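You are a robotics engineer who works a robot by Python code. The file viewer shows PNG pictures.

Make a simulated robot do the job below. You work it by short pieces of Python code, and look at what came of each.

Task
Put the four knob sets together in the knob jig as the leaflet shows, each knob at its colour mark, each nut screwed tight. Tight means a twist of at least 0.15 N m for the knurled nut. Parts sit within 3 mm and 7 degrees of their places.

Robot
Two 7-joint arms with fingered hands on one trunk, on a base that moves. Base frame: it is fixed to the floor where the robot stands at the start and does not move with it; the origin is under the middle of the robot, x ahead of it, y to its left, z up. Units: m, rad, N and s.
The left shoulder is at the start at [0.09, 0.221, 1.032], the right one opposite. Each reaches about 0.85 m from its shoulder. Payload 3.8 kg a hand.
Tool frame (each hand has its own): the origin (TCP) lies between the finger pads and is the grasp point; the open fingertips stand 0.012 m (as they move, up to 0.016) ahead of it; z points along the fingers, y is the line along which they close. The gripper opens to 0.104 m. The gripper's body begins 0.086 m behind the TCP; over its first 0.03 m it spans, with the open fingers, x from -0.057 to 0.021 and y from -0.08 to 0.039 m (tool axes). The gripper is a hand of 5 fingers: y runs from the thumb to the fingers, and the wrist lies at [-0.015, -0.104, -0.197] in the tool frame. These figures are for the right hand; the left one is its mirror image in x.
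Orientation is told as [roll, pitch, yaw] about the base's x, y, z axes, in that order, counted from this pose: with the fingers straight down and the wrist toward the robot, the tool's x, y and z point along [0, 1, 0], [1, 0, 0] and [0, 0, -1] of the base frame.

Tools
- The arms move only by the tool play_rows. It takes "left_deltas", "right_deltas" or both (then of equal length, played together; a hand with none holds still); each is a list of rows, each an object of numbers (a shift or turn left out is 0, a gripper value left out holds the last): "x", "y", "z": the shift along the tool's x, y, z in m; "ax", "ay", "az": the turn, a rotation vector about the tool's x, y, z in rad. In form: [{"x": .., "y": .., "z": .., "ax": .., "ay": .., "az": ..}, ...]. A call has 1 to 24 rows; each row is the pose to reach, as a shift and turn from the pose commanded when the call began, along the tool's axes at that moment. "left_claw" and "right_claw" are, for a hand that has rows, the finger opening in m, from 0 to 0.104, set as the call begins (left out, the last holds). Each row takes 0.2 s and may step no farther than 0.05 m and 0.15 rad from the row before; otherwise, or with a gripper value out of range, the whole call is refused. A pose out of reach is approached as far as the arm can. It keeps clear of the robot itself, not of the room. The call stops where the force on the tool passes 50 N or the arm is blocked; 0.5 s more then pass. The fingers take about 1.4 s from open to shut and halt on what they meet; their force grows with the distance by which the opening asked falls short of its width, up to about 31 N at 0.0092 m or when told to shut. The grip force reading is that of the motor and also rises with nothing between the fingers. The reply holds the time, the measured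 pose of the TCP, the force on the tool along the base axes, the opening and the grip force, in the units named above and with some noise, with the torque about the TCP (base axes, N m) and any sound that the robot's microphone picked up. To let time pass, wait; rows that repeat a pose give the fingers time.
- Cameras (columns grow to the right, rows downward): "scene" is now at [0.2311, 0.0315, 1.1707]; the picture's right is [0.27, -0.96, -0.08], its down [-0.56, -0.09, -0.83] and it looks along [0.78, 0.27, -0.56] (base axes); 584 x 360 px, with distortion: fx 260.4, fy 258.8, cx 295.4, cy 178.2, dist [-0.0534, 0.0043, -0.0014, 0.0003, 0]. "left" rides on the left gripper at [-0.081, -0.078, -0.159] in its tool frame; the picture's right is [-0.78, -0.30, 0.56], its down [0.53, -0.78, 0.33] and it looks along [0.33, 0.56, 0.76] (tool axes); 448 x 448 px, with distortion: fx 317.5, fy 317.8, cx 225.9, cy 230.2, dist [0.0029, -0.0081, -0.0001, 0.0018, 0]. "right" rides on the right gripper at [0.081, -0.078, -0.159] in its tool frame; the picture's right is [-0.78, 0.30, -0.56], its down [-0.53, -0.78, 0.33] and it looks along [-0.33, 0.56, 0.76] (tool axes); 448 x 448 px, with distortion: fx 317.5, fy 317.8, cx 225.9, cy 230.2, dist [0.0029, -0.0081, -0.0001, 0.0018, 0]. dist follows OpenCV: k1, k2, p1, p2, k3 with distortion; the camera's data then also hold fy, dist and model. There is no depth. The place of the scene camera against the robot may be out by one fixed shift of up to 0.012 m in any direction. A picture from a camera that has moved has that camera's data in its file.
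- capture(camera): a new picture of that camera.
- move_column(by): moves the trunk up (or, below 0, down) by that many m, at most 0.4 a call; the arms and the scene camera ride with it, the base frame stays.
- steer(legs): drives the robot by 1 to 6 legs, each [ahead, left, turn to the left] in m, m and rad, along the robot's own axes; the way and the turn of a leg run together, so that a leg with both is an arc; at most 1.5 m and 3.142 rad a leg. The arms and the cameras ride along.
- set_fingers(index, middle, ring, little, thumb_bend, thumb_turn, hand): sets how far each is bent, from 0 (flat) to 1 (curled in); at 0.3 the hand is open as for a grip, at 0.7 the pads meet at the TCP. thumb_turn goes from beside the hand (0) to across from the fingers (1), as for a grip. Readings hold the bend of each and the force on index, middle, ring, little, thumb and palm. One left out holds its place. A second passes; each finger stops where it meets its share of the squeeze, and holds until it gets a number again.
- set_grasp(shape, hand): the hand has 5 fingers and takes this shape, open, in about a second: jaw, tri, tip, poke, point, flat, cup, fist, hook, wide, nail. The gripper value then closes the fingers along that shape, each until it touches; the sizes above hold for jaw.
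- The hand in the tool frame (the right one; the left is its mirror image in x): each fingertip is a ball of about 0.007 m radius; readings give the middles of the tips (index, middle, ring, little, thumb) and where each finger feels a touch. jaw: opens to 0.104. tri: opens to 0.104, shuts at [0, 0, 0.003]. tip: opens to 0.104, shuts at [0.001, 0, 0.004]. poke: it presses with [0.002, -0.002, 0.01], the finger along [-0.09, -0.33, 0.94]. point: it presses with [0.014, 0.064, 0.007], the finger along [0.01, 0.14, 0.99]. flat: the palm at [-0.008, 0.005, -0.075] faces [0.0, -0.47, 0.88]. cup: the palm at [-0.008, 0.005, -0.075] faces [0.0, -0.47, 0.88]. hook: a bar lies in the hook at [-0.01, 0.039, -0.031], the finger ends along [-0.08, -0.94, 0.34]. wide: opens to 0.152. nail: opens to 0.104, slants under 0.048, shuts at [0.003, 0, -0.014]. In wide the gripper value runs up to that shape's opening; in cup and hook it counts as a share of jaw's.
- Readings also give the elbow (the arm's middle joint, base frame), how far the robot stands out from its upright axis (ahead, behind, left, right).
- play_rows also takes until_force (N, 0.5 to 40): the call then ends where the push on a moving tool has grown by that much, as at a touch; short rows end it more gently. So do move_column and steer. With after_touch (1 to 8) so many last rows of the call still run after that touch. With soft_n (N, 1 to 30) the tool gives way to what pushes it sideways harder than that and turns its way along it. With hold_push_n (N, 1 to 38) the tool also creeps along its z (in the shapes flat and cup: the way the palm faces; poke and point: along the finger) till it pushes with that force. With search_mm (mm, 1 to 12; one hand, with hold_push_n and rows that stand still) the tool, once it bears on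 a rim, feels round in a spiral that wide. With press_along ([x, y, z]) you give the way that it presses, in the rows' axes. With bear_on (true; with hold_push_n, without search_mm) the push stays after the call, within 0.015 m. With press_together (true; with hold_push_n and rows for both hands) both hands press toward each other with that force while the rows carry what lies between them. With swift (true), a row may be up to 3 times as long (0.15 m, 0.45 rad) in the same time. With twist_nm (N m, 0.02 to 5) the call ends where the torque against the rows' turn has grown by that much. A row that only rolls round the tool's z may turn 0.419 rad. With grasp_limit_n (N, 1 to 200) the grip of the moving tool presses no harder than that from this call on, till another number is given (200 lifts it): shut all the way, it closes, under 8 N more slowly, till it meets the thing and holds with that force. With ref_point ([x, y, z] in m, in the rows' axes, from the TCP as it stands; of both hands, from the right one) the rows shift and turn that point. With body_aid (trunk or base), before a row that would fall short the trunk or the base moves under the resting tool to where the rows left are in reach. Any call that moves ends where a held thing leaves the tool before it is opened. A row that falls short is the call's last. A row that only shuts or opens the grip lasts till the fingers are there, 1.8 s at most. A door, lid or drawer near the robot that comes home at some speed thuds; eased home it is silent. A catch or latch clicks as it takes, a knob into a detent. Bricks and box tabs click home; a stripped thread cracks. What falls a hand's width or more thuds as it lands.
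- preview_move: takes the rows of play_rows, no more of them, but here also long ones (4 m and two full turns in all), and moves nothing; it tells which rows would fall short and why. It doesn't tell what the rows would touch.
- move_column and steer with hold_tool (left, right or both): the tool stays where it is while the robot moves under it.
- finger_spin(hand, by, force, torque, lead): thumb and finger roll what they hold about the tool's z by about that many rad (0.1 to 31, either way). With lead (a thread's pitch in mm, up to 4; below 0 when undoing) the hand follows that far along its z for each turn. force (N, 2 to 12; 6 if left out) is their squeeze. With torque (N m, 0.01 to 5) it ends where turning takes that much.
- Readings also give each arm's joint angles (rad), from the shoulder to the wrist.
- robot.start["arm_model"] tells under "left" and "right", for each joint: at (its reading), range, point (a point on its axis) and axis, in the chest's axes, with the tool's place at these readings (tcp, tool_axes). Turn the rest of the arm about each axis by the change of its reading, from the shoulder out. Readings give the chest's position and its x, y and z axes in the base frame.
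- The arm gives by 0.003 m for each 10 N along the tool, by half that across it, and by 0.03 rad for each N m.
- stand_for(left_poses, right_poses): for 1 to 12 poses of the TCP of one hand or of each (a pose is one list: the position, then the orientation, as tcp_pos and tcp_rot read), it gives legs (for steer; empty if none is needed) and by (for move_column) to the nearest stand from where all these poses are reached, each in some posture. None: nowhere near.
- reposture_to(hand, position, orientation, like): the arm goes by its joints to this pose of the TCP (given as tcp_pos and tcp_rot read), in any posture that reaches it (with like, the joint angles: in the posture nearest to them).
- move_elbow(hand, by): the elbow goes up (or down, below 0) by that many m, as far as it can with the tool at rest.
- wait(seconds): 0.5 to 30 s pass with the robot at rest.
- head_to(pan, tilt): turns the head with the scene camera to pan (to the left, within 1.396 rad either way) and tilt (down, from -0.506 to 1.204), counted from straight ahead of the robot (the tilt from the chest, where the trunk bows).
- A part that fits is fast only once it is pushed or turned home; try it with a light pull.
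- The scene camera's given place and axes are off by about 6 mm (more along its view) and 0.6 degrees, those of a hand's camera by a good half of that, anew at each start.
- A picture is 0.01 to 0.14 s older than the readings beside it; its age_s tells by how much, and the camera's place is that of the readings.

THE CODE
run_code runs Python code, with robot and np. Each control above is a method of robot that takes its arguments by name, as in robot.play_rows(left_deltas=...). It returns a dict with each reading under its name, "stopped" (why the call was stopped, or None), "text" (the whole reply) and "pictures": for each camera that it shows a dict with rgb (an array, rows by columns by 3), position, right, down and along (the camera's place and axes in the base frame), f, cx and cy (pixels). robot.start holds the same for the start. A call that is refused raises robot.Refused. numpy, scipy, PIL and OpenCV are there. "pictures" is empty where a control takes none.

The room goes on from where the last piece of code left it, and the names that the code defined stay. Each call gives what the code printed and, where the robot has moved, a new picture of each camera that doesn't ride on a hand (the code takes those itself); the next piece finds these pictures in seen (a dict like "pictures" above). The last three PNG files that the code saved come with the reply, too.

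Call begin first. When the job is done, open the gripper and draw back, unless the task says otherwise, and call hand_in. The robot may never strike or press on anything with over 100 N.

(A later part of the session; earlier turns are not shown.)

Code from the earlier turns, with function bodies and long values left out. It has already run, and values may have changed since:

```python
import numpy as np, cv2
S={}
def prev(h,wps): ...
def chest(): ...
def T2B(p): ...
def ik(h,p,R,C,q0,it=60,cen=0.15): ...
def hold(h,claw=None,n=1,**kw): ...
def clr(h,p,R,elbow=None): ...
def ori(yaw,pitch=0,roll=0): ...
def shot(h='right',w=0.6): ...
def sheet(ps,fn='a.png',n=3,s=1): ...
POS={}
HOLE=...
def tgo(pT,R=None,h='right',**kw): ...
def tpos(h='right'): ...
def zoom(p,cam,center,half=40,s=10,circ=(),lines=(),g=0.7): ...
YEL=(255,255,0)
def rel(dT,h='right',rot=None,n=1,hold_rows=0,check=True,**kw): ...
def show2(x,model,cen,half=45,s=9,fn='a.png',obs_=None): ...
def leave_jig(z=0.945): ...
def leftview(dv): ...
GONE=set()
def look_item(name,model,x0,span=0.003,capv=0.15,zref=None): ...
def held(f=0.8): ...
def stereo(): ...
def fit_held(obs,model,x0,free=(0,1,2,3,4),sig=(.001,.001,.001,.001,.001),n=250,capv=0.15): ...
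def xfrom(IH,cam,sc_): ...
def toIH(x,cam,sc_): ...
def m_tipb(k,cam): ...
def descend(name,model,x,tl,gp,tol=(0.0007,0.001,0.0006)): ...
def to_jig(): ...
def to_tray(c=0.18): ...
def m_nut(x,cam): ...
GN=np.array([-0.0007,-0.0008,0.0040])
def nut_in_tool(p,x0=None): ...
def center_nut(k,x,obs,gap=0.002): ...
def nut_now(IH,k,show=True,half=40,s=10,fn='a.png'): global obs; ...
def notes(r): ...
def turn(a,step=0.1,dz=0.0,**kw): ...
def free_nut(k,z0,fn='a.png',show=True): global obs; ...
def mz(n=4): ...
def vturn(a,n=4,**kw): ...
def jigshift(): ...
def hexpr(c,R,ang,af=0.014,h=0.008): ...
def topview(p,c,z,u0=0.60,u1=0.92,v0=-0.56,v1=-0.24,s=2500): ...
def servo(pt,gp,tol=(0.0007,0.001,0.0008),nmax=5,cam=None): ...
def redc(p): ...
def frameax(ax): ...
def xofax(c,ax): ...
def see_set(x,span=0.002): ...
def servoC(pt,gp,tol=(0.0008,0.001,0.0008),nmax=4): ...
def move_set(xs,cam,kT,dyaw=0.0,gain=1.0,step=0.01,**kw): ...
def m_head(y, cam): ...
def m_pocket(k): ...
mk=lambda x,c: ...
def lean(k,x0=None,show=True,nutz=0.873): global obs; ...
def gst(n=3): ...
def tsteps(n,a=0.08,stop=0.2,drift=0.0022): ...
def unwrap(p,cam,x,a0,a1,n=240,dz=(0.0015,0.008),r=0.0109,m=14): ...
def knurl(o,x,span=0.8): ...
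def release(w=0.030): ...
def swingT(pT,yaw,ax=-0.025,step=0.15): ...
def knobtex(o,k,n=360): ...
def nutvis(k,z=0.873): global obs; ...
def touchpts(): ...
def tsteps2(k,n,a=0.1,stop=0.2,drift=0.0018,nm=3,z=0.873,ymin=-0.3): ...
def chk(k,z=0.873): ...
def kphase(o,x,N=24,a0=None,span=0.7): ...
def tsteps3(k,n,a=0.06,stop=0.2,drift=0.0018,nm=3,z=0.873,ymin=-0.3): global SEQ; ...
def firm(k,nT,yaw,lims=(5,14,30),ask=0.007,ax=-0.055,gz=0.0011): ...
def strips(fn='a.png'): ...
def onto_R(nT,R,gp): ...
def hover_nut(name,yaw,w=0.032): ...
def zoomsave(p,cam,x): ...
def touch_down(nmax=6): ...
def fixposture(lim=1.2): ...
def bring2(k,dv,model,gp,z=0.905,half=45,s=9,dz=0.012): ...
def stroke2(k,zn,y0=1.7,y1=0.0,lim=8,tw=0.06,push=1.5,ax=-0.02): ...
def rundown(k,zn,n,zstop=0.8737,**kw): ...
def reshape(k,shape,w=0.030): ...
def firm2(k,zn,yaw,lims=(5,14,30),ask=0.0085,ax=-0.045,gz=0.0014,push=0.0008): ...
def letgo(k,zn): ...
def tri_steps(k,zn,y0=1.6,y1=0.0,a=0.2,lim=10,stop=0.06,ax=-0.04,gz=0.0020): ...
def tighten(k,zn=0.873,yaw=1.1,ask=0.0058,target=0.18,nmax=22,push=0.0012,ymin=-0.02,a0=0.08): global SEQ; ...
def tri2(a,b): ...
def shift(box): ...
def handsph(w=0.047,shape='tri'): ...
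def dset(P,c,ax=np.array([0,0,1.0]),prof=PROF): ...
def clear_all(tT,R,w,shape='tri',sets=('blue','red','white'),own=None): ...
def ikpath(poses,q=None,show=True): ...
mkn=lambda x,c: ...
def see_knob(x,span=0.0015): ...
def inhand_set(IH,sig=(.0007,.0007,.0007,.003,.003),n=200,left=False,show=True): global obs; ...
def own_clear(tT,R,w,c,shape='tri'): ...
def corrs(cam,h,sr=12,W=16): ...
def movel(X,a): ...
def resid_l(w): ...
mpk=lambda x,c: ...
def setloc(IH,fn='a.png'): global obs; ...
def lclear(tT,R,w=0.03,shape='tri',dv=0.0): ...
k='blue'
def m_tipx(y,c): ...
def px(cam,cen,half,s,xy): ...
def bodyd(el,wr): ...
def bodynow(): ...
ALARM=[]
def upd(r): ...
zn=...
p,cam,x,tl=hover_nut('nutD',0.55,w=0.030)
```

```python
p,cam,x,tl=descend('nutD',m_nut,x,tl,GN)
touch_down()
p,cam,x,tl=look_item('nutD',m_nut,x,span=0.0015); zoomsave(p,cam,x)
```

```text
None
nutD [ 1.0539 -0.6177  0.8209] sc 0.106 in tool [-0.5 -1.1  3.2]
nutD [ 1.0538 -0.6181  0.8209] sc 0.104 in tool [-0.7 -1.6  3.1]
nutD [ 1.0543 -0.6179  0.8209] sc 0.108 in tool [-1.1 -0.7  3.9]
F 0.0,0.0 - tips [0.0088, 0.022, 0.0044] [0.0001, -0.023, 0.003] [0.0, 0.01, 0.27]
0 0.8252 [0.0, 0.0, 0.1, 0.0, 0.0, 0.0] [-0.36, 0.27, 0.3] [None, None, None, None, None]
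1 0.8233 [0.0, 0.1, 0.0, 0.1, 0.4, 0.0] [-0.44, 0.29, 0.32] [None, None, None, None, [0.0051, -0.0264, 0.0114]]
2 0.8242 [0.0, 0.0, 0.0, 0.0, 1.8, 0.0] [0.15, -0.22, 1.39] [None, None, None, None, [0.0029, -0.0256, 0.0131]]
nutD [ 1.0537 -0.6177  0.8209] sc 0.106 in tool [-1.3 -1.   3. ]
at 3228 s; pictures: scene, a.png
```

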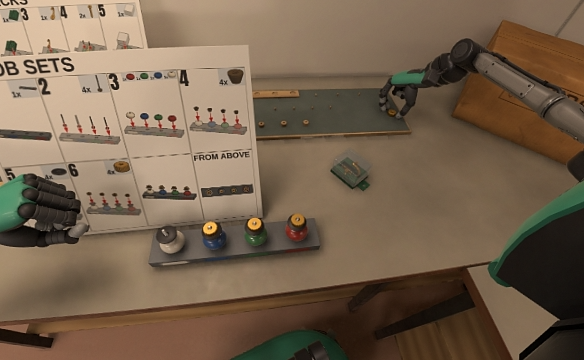

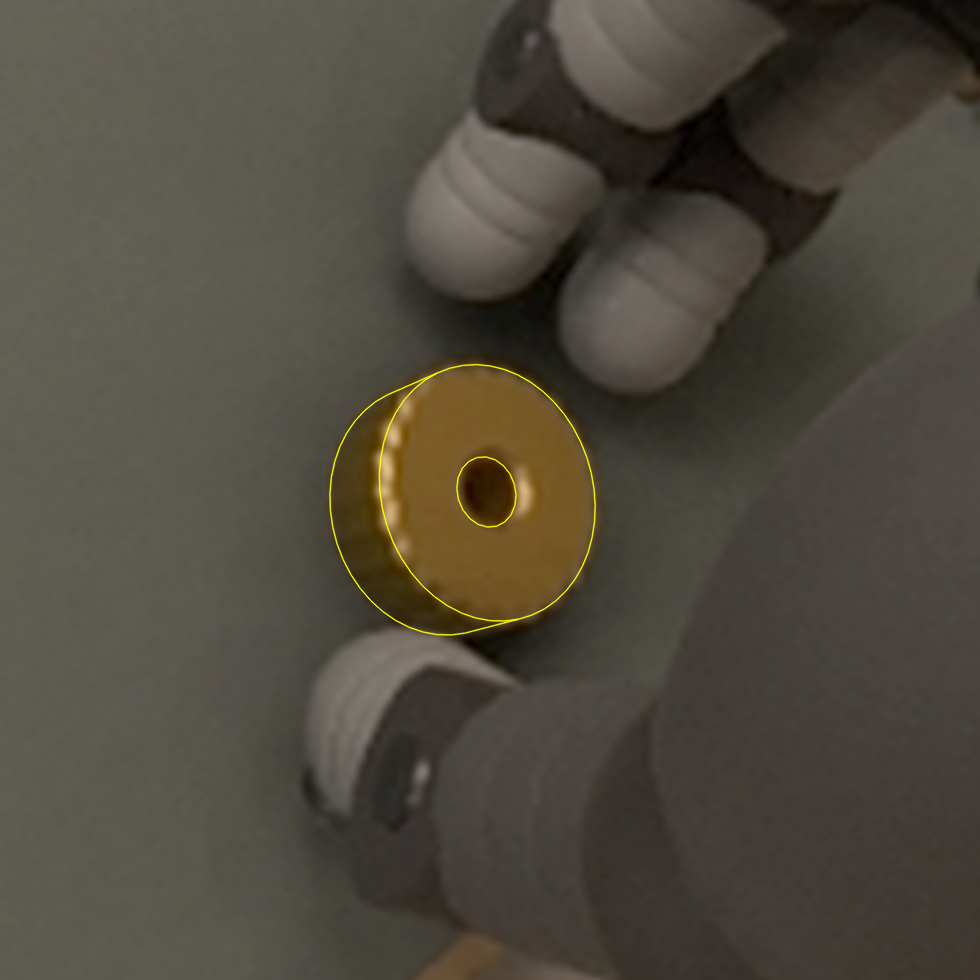

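```python
r=hold('right',0.0,n=3,grasp_limit_n=4,hold_push_n=3); print(notes(r),S['right_finger forces'],S['right_width'],tpos(),touchpts())
rel([0,0,0.008],n=4); held(); rel([0,0,0.03],n=4); held()
print(S['right_finger forces'],touchpts(),S['right_width'])
p=shot(); y,sc,tc,md=nut_in_tool(p); print(np.round(y[:3]*1000,1),y[3:]*12,sc)
sheet([zoom(p,tc,y[:3],half=50,s=9,lines=[(L,YEL) for L in md(y,tc)]),zoom(p,tc,y[:3],half=50,s=9)],'a.png',n=2)
```

```text
["right joints allow a turn about the tool's z of: [2.443, -0.524]", 'stops so far: 1'] [1.9, 2.2, 0.0, 0.0, 6.8, 0.0] 0.0141 [ 1.0537 -0.6167  0.8238] [[0.0065, 0.0092, 0.0037], [-0.0056, 0.0101, 0.0041], None, None, [0.0014, -0.0139, 0.0071]]
[2.1, 2.3, 0.0, 0.0, 4.1, 0.0] [[0.0059, 0.0092, 0.0041], [-0.0059, 0.0106, 0.0047], None, None, [-0.0001, -0.0101, 0.0028]] 0.0141
[-1.   0.9  4. ] [ 0.0249 -0.0093] 0.07917799122323606
at 3233 s; pictures: scene, a.png
```

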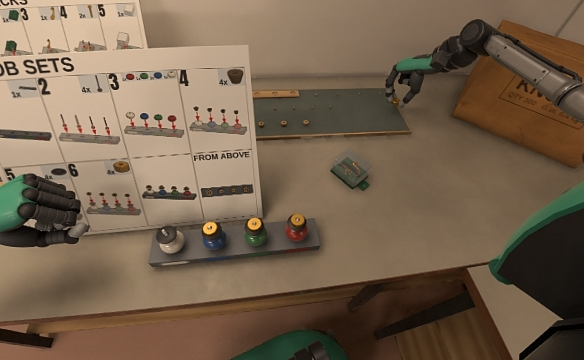

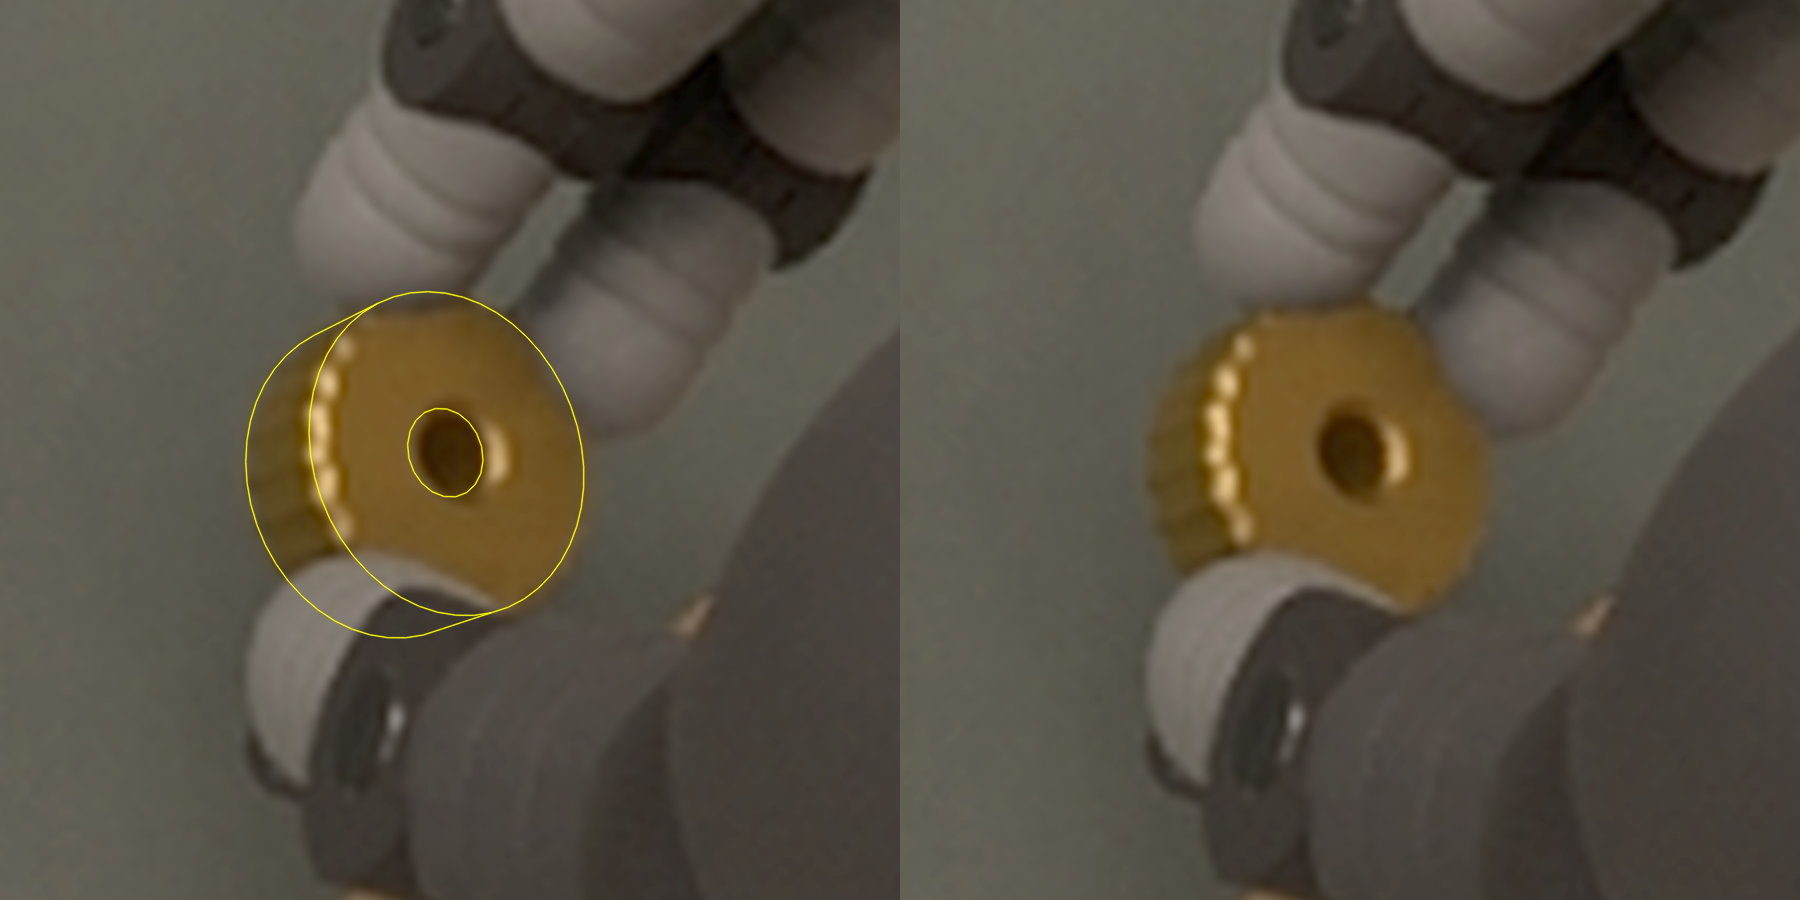

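```python
GONE.add('nutD')
rel([0,0,0.06],n=4); held()
try:
    to_jig()
except Exception as e:
    print('ERR',e)
held(); print(S['right_joint angles'],tpos(),S['right_finger forces'],S['trunk travel left (down, up)'], tpos('left'))
k='white'
if -S['trunk travel left (down, up)'][0]>0.41 and S['right_joint angles'][1]<1.4:
    x,obs=bring2(k,0.015,m_nut,[-0.0009,0.0004,0.0035]); print(bodynow())
```

```text
fixposture [ 0.796  1.23  -0.522  1.653  1.539 -1.157 -0.374] -> (np.float64(0.004271744263255932), array([ 0.6433,  1.0493, -0.2247,  1.6458,  1.3671, -1.327 , -0.3964]))
[-0.508, 1.115, -0.056, 2.255, 0.829, -0.747, 0.063] [ 0.7594 -0.3792  0.95  ] [2.0, 2.3, 0.1, 0.1, 4.1, 0.0] [-0.42, 0.037] [0.7348 0.0007 0.8993]
   right_touch: [[0.0066, 0.0086, 0.0039], [-0.006, 0.0098, 0.004], -, -, [0.0003, -0.0096, 0.0028]] tips [0.0087, 0.0133, 0.0041] [-0.0087, 0.0142, 0.0034] [-0.0003, -0.0166, 0.003]
[ 0.7292 -0.0937  0.902   0.0004 -0.0006] [ 0.0047 -0.0076] 0.09184864011251546 (array([-0.0008,  0.0003,  0.0032]), array([-0.,  0., -1.])) [0.166, 0.241, -0.81, 1.827, 0.112, -1.127, 0.281]
0.24231662557851233
at 3247 s; pictures: scene, a.png
```

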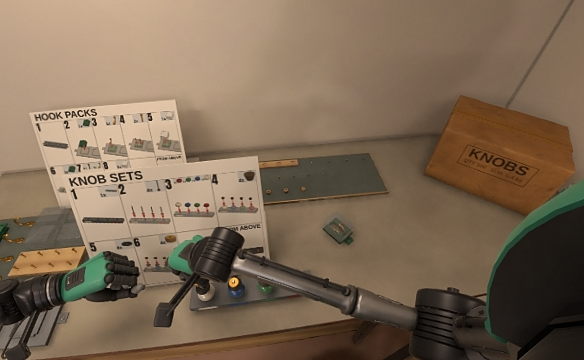

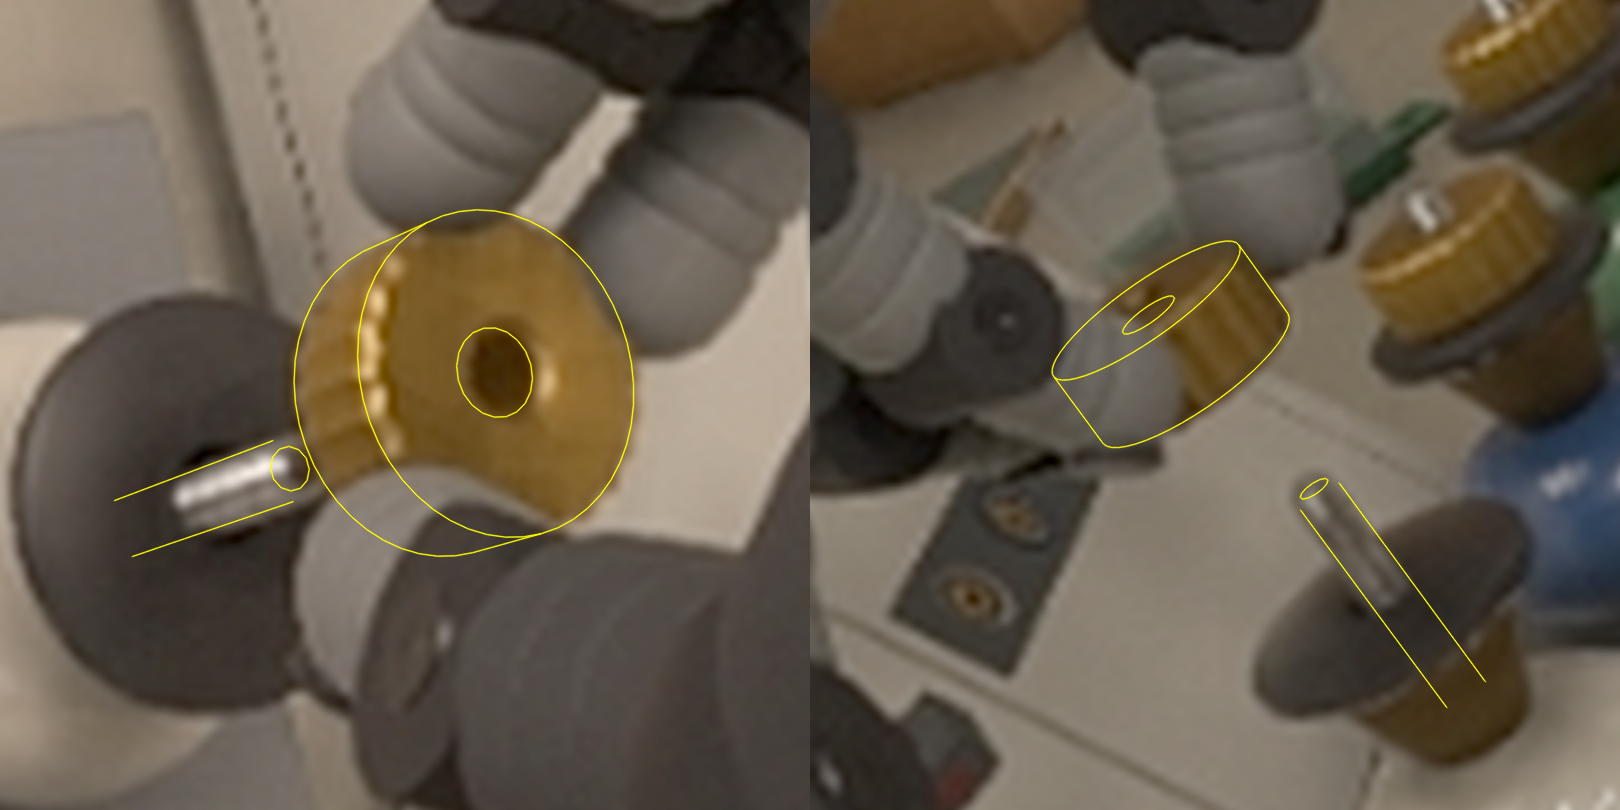

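```python
IH=toIH(x,obs[0][1],12)
r=upd(robot.move_elbow(hand='right',by=0.05)); print(notes(r),S['right_joint angles'],bodynow()); held()
tgo([HOLE[k][0]-0.001,HOLE[k][1]-0.001,0.899],ori(0.8)); held(); print(S['right_joint angles'],bodynow())
obs=stereo(); x,sc=fit_held(obs,m_nut,xfrom(IH,obs[0][1],12),free=(0,1,2),sig=(.0007,.0007,.0007),capv=0.2); print(x,sc,toIH(x,obs[0][1],12))
x,obs,e=center_nut(k,x,obs); IH=toIH(x,obs[0][1],12); print(bodynow())
show2(x,lambda x,c:m_nut(x,c)+m_tipb(k,c),T2B(x[:3]-[0,0,0.008]),half=40,s=10)
```

```text
['stops so far: 1'] [0.511, 0.45, -1.194, 1.827, 0.243, -1.065, 0.67] 0.28601594136336556
[0.485, 0.433, -1.192, 1.824, 0.175, -1.115, 0.773] 0.2772336311630088
[ 0.7267 -0.0969  0.8942 -0.0003  0.0003] 0.09321334789858504 (array([-0.0009,  0.0007,  0.0035]), array([-0.,  0., -1.]))
mouth - tip mm [ 0.3 -0.   2.1] tilt [-0.003  0.003] sc 0.099 in tool [-0.7  0.7  3.3]
mouth - tip mm [-0.4  0.4  1.5] tilt [ 0.004 -0.005] sc 0.099 in tool [-0.6  0.5  3.2]
0.27409981649181425
at 3252 s; pictures: scene, a.png
```

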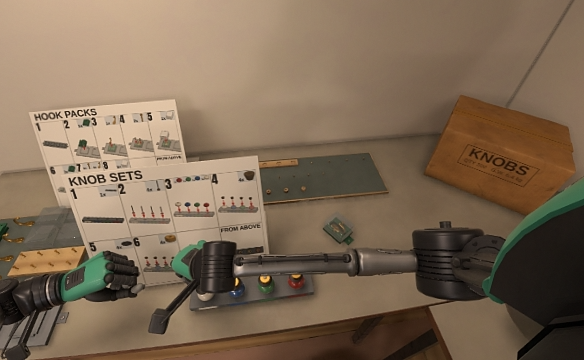

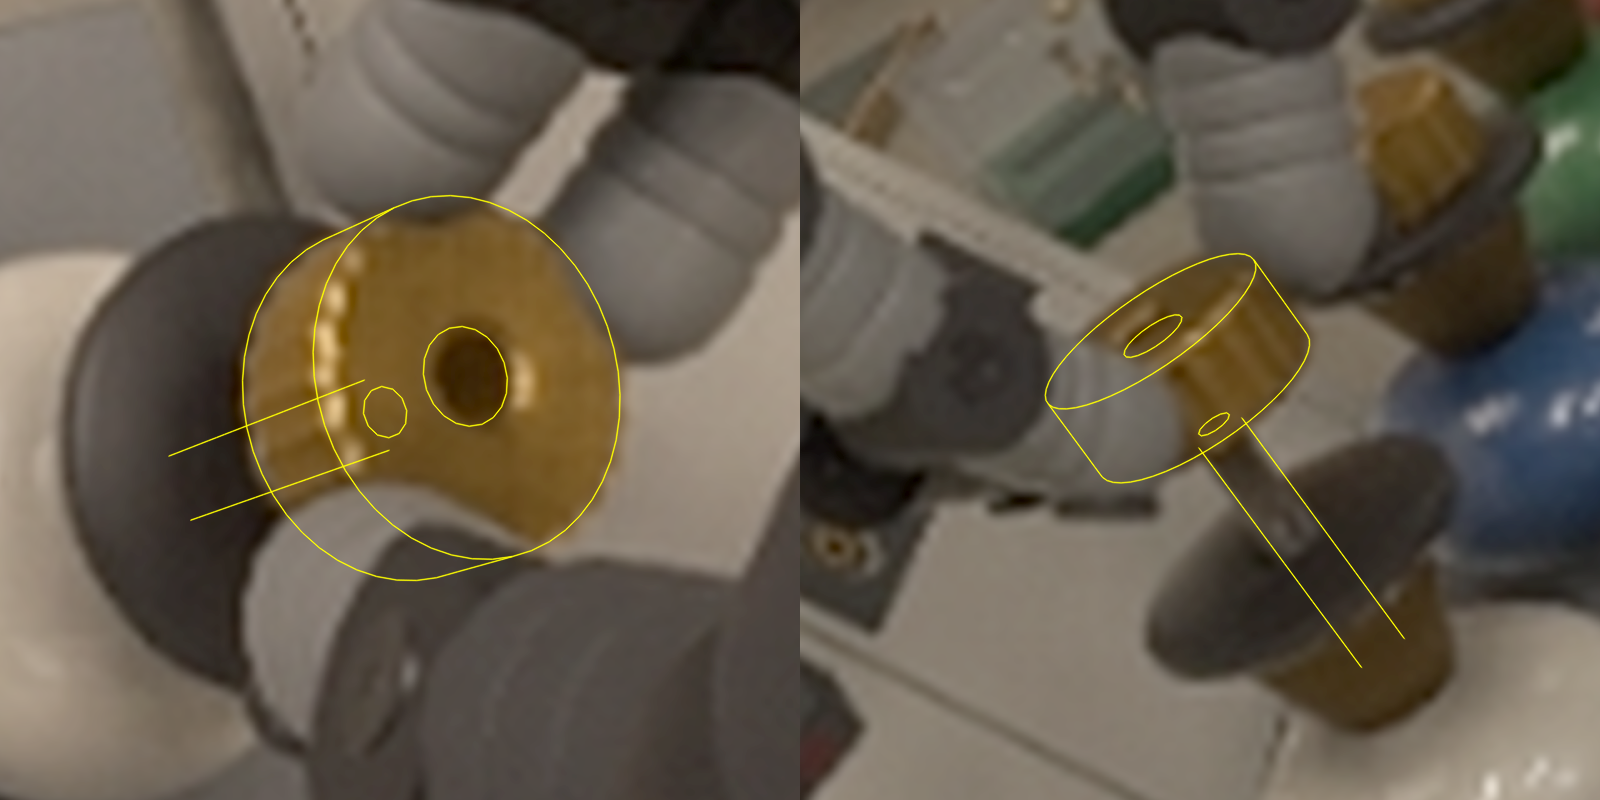

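```python
r=rel([0.0003,-0.0003,-0.012],n=20,until_force=2); print(r['stopped'],tpos(),S['right_force']); upd(robot.wait(seconds=0.5)); held()
x=nut_now(IH,k); print(touchpts(),bodynow())
```

```text
None [ 0.7259 -0.0938  0.88  ] [0.2, -0.2, 0.9]
nut [ 0.7272 -0.0953  0.8765] mouth-tip [ 0.5  0.1 -9.7] in tool [-0.9  0.6  3.3] sc 0.096 F [-0.05, 0.13, 0.96] [1.9, 2.4, 0.0, 0.1, 4.1, 0.1]
[[0.006, 0.0087, 0.0044], [-0.0056, 0.0102, 0.0033], None, None, [0.0002, -0.0101, 0.0029]] 0.27388585328161313
at 3257 s; pictures: scene, a.png
```

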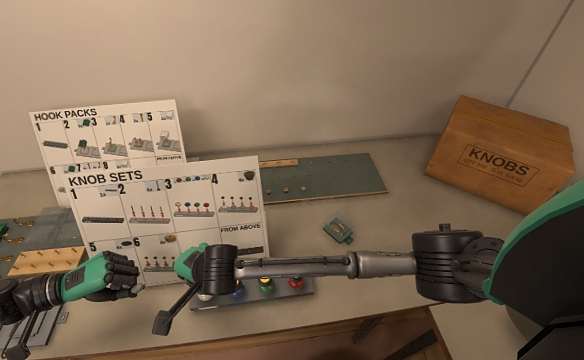

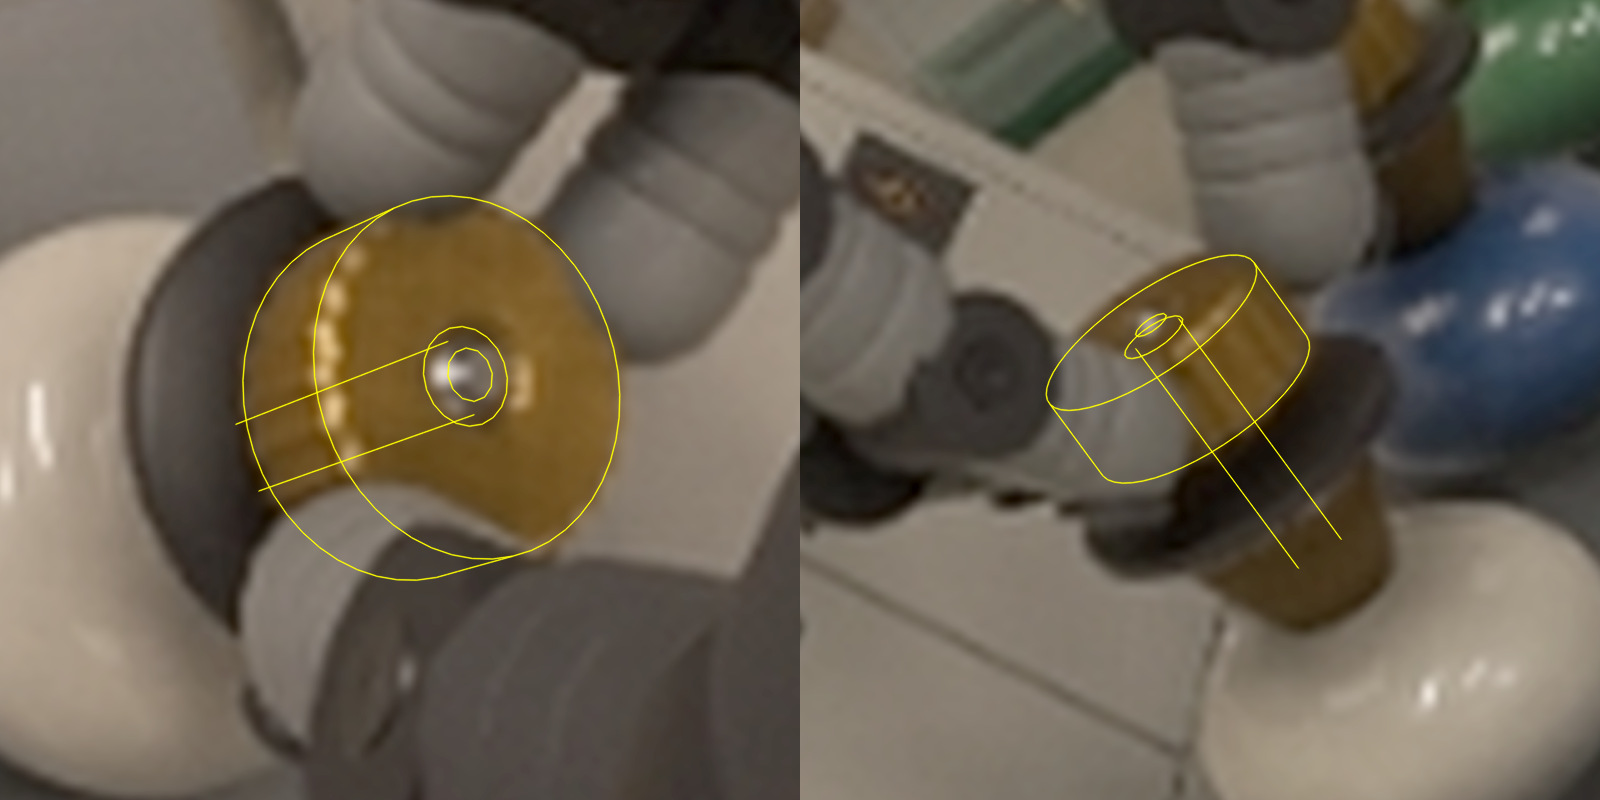

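```python
r=turn(0.3,step=0.075,ref_point=[-0.0008,0.0004,0.0033],hold_push_n=2); held(); print(bodynow(),S['right_joint angles'])
release(); x=free_nut(k,0.8766,show=False)
zn=rundown(k,0.8767,1,zstop=0.8738,y0=2.2,y1=0.6); print(bodynow(),S['right_joint angles'],ALARM)
```

```text
turn 0.3 -> [ 0.7259 -0.0935  0.8795] yaw 0.506 F [0.3, 0.4, 2.6] M [0.01, 0.0, 0.03] [2.1, 2.6, 0.1, 0.1, 4.5] ["right joints allow a turn about the tool's z of: [1.222, -3.665]", 'stops so far: 1']
0.2471796354728044 [0.382, 0.323, -1.152, 1.752, -0.068, -1.236, 1.025]
free nut [ 0.7271 -0.0955  0.8765] sc 0.141 in tool [-0.9  0.3  3.7]
turned 1.60 Mz 0.03 Fz 1.2 f [5.4, 2.9, 7.5] held [ 0.7 -1.3  0.3] free [ 0.1 -0.2] 0.8764 0.14 
zn 0.8764
0.2527005776782451 [0.382, 0.346, -1.15, 1.756, -0.035, -1.175, 0.935] []
at 3275 s; pictures: scene, a.png
```

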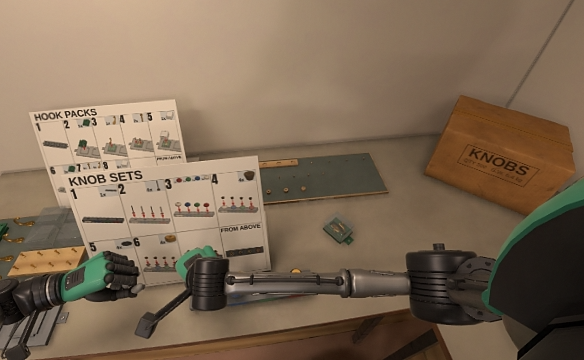

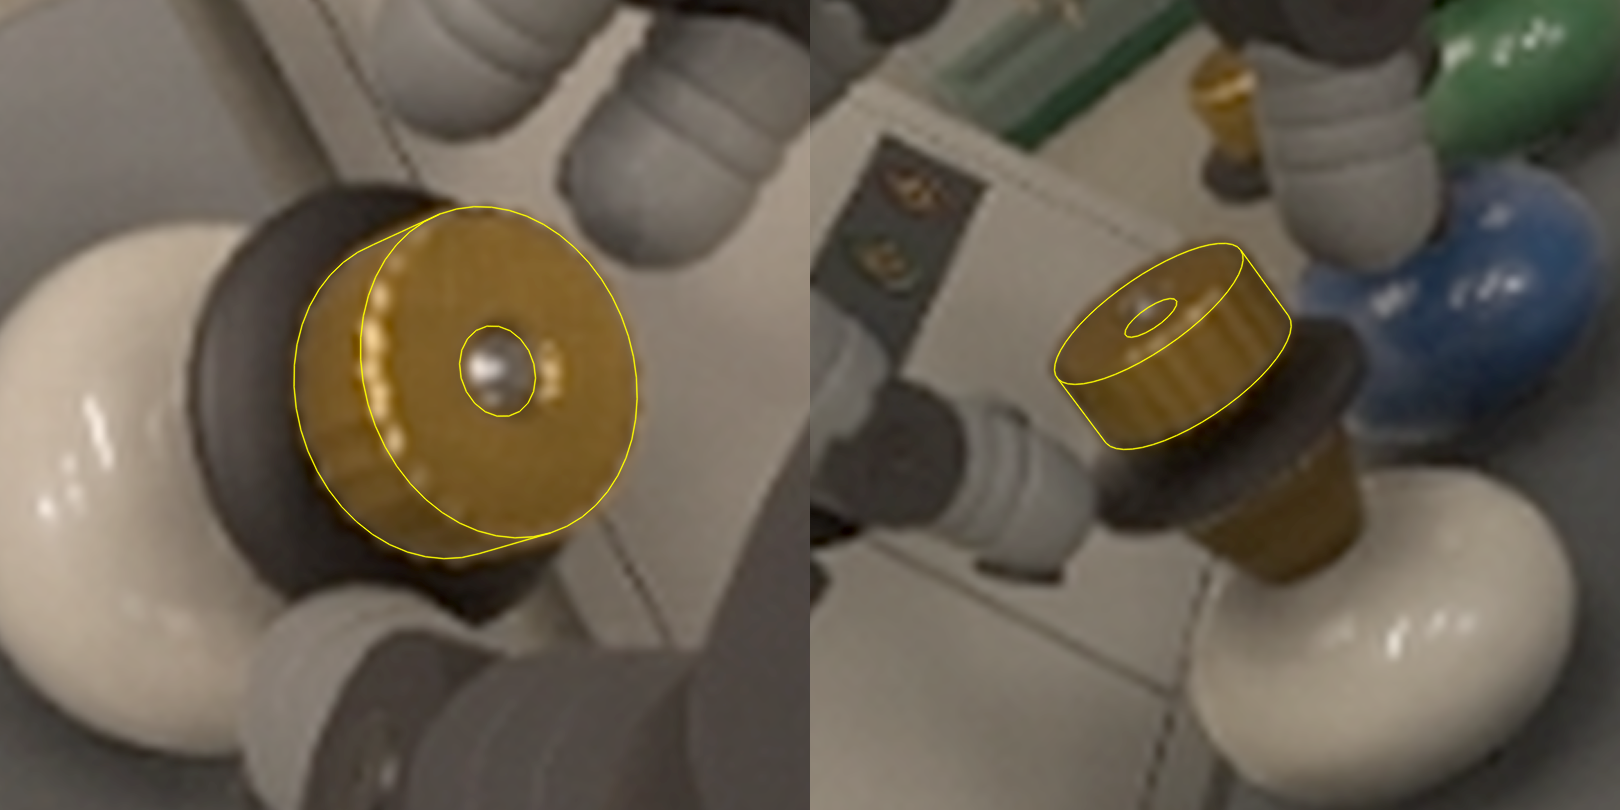

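```python
for i in range(8):
    z0=zn; zn=rundown(k,zn,1,zstop=0.8738,y0=2.2,y1=0.6); b=bodynow(); print('   body',round(b,3))
    xx,ih,sc=nutvis(k,zn)
    if ALARM or b<0.215 or zn<0.8738 or np.abs(xx[:2]-HOLE[k][:2]).max()>0.0018 or sc<0.1: break
```

```text
turned 1.60 Mz 0.02 Fz 1.5 f [4.4, 4.1, 7.6] held [-0.5  0.1 -0.2] free [ 0.2 -0.2] 0.8762 0.14 
zn 0.8762
   body 0.251
turned 1.59 Mz 0.02 Fz 1.4 f [4.7, 4.0, 7.4] held [-0.5  1.3  0.1] free [ 0.2 -0. ] 0.876 0.14 
zn 0.876
   body 0.251
turned 1.59 Mz 0.0 Fz 2.2 f [4.3, 3.3, 6.9] held [0.2 1.  0.1] free [-0.  -0.1] 0.8759 0.15 
zn 0.8759
   body 0.252
turned 1.60 Mz 0.04 Fz 1.3 f [5.6, 3.3, 6.5] held [-0.4  0.1 -0.2] free [ 0. -0.] 0.8757 0.14 
zn 0.8757
   body 0.25
turned 1.60 Mz 0.02 Fz 1.4 f [4.2, 4.3, 8.0] held [-0.3  0.2  1.2] free [ 0.2 -0.1] 0.8754 0.14 
zn 0.8754
   body 0.249
turned 1.60 Mz 0.01 Fz 0.8 f [3.9, 3.3, 7.6] held [-0.8  0.6  0.8] free [ 0.1 -0.2] 0.8753 0.14 
zn 0.8753
   body 0.252
turned 1.60 Mz 0.02 Fz 1.1 f [5.4, 5.4, 7.6] held [-0.2  0.9  0. ] free [-0.1  0.2] 0.8753 0.13 
zn 0.8752
   body 0.25
turned 1.60 Mz 0.03 Fz 1.9 f [3.0, 3.7, 6.3] held [-0.3  1.9  0.3] free [-0.1 -0.2] 0.8751 0.14 
zn 0.875
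   body 0.248
at 3375 s; pictures: scene, a.png
```

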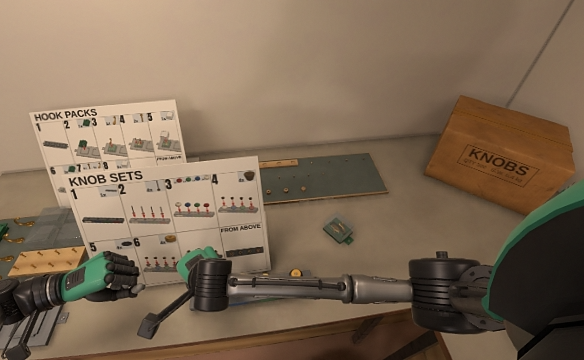

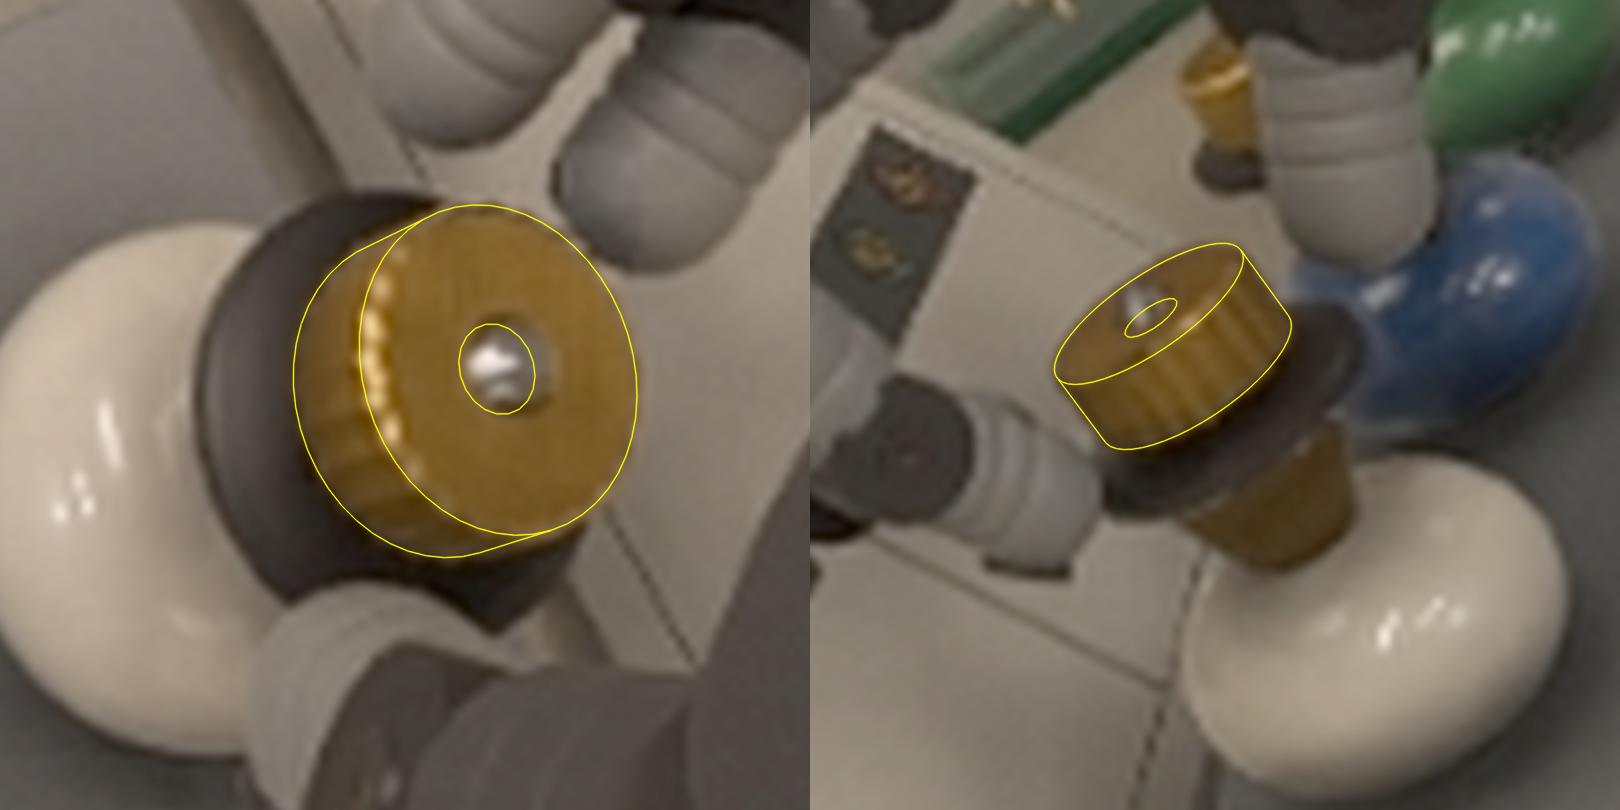

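```python
for i in range(9):
    z0=zn; zn=rundown(k,zn,1,zstop=0.8736,y0=2.2,y1=0.6); b=bodynow()
    xx,ih,sc=nutvis(k,zn)
    if ALARM or b<0.215 or zn<0.8736 or np.abs(xx[:2]-HOLE[k][:2]).max()>0.0018 or sc<0.1: break
print(b,zn)
```

```text
turned 1.60 Mz 0.01 Fz 2.6 f [4.6, 5.6, 7.8] held [-0.2  0.6  0.4] free [0. 0.] 0.8749 0.14 
zn 0.8749
turned 1.60 Mz 0.05 Fz 0.6 f [3.2, 4.0, 6.7] held [-0.2  0.6  0.9] free [-0.2 -0. ] 0.8748 0.14 
zn 0.8747
turned 1.60 Mz 0.01 Fz 0.8 f [3.1, 3.9, 6.6] held [-0.   0.5  0.5] free [ 0.1 -0.1] 0.8743 0.14 
zn 0.8744
turned 1.60 Mz 0.03 Fz 1.0 f [4.9, 3.2, 6.6] held [0.1 2.4 1.4] free [-0.  0.] 0.8743 0.14 
zn 0.8743
turned 1.60 Mz 0.03 Fz 1.4 f [4.1, 6.1, 7.6] held [-0.9 -0.5  1.5] free [-0.2  0. ] 0.8742 0.14 
zn 0.8741
turned 1.60 Mz 0.01 Fz 2.0 f [5.0, 5.2, 5.8] held [ 0.1 -0.4  1.2] free [-0.2  0.1] 0.8741 0.14 
zn 0.874
turned 1.60 Mz 0.03 Fz 2.2 f [3.7, 5.1, 6.5] held [0.1 0.2 1.2] free [-0.   0.1] 0.8737 0.14 
zn 0.8738
turned 1.60 Mz 0.03 Fz 0.5 f [5.1, 3.8, 6.4] held [-0.2 -0.   1.6] free [-0.2 -0. ] 0.8737 0.14 
zn 0.8736
turned 1.60 Mz 0.03 Fz 2.2 f [4.0, 4.0, 6.7] held [-0.6  0.9  1.9] free [-0.1  0. ] 0.8734 0.13 
zn 0.8734
0.2466661939293812 0.8734023047609842
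at 3488 s; pictures: scene, a.png
```

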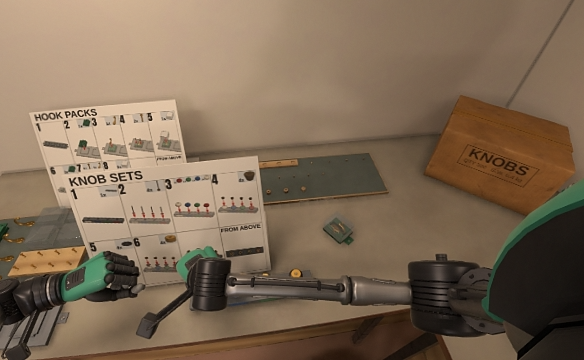

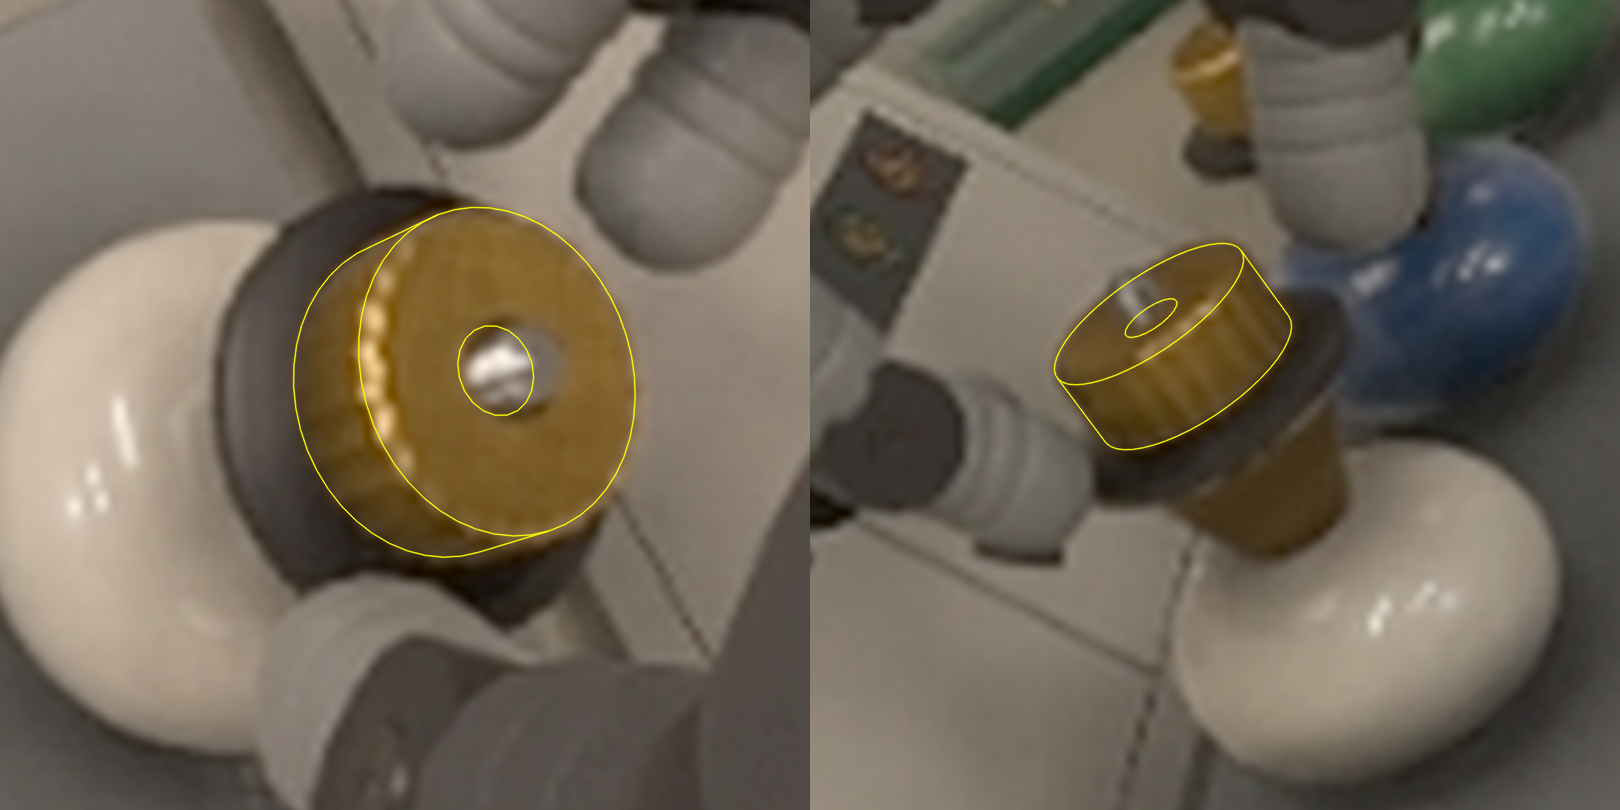

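```python
for i in range(4):
    res,x=tri_steps(k,zn,y0=1.8,y1=0.55); zn=max(0.8729,0.5*(zn-0.00015)+0.5*x[2]); print('zn',round(zn,5),round(bodynow(),3))
    if res!='range' or ALARM: break
show2(x,m_nut,T2B(x[:3]-[0,0,0.012]),half=45,s=9)
```

```text
nut - wanted, tool mm [-0.3 -0.2 -0.1] 4
yaw 1.61 Mz 0.027 F [-0.  -0.3  0.8] f 5.5 4.8 10.8 nut [-0.6  0.3  1. ] 0.8742 tz [3.9, 4.2, 4.7] 
yaw 1.40 Mz 0.007 F [-0.1 -0.2  0.5] f 5.9 4.9 10.3 nut [-0.7  0.8  1.6] 0.874 tz [3.7, 5.2, 3.9] 
yaw 1.20 Mz 0.030 F [-0.5 -0.   0.5] f 7.3 5.6 9.7 nut [-0.8  0.7  1.7] 0.8736 tz [3.7, 6.5, 3.0] 
yaw 1.00 Mz 0.017 F [-0.3  0.   0.9] f 5.9 6.8 9.6 nut [-1.1  0.3  2.3] 0.8731 tz [2.2, 6.1, 3.1] 
yaw 0.80 Mz 0.030 F [-0.2 -0.   0.4] f 6.3 6.1 9.9 nut [-1.   0.8  2.5] 0.8729 tz [3.0, 6.0, 3.1] 
yaw 0.60 Mz 0.017 F [-0.5 -0.1  0.9] f 4.2 5.9 9.2 nut [-1.1  2.   2.7] 0.8728 tz [3.3, 6.8, 3.8] 
yaw 0.601 M [ 0.01  -0.015  0.015] F [-0.2 -0.3 -0.2] w 0.0302 f 0.1 0.0 0.1 I [ 9.2 21.9  4.3] T [  0.1 -22.4   3.1] 
    nut in tool [-0.2  0.6  2.4] off [ 0.2 -0.2] 0.8731 0.131
range
zn 0.87317 0.245
nut - wanted, tool mm [ 0.2 -0.2  0.1] 5
yaw 1.60 Mz 0.040 F [-0.1 -0.3  0.8] f 3.8 4.0 8.3 nut [-0.1  1.2  1.2] 0.874 tz [3.3, 2.8, 3.1] 
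yaw 1.40 Mz 0.050 F [ 0.5 -0.5  3.5] f 4.4 3.8 9.8 nut [1.4 1.  3.7] 0.8726 tz [3.9, 9.5, 4.2] 
yaw 1.19 Mz 0.037 F [ 0.8 -0.2  2.9] f 4.2 5.4 8.5 nut [0.9 1.7 4.2] 0.8723 tz [4.4, 10.7, 2.1] 
yaw 1.00 Mz 0.040 F [ 0.6 -0.1  2.9] f 4.7 5.2 8.0 nut [0.9 1.7 4.2] 0.8725 tz [3.5, 10.1, 2.3] 
yaw 0.80 Mz 0.063 F [ 0.4 -0.4  3.1] f 4.3 5.2 8.5 nut [1.4 1.6 4.5] 0.8725 tz [3.4, 10.9, 2.2] 
yaw 0.8 M [-0.015 -0.005 -0.015] F [ 0.   0.2 -0.1] w 0.0302 f 0.0 0.1 0.0 I [ 8.3 22.3  3.9] T [  0.6 -23.    2.8] 
    nut in tool [0.2 0.7 2.7] off [ 0.1 -0.2] 0.873 0.134
torque
zn 0.87302 0.268
at 3550 s; pictures: scene, a.png
```

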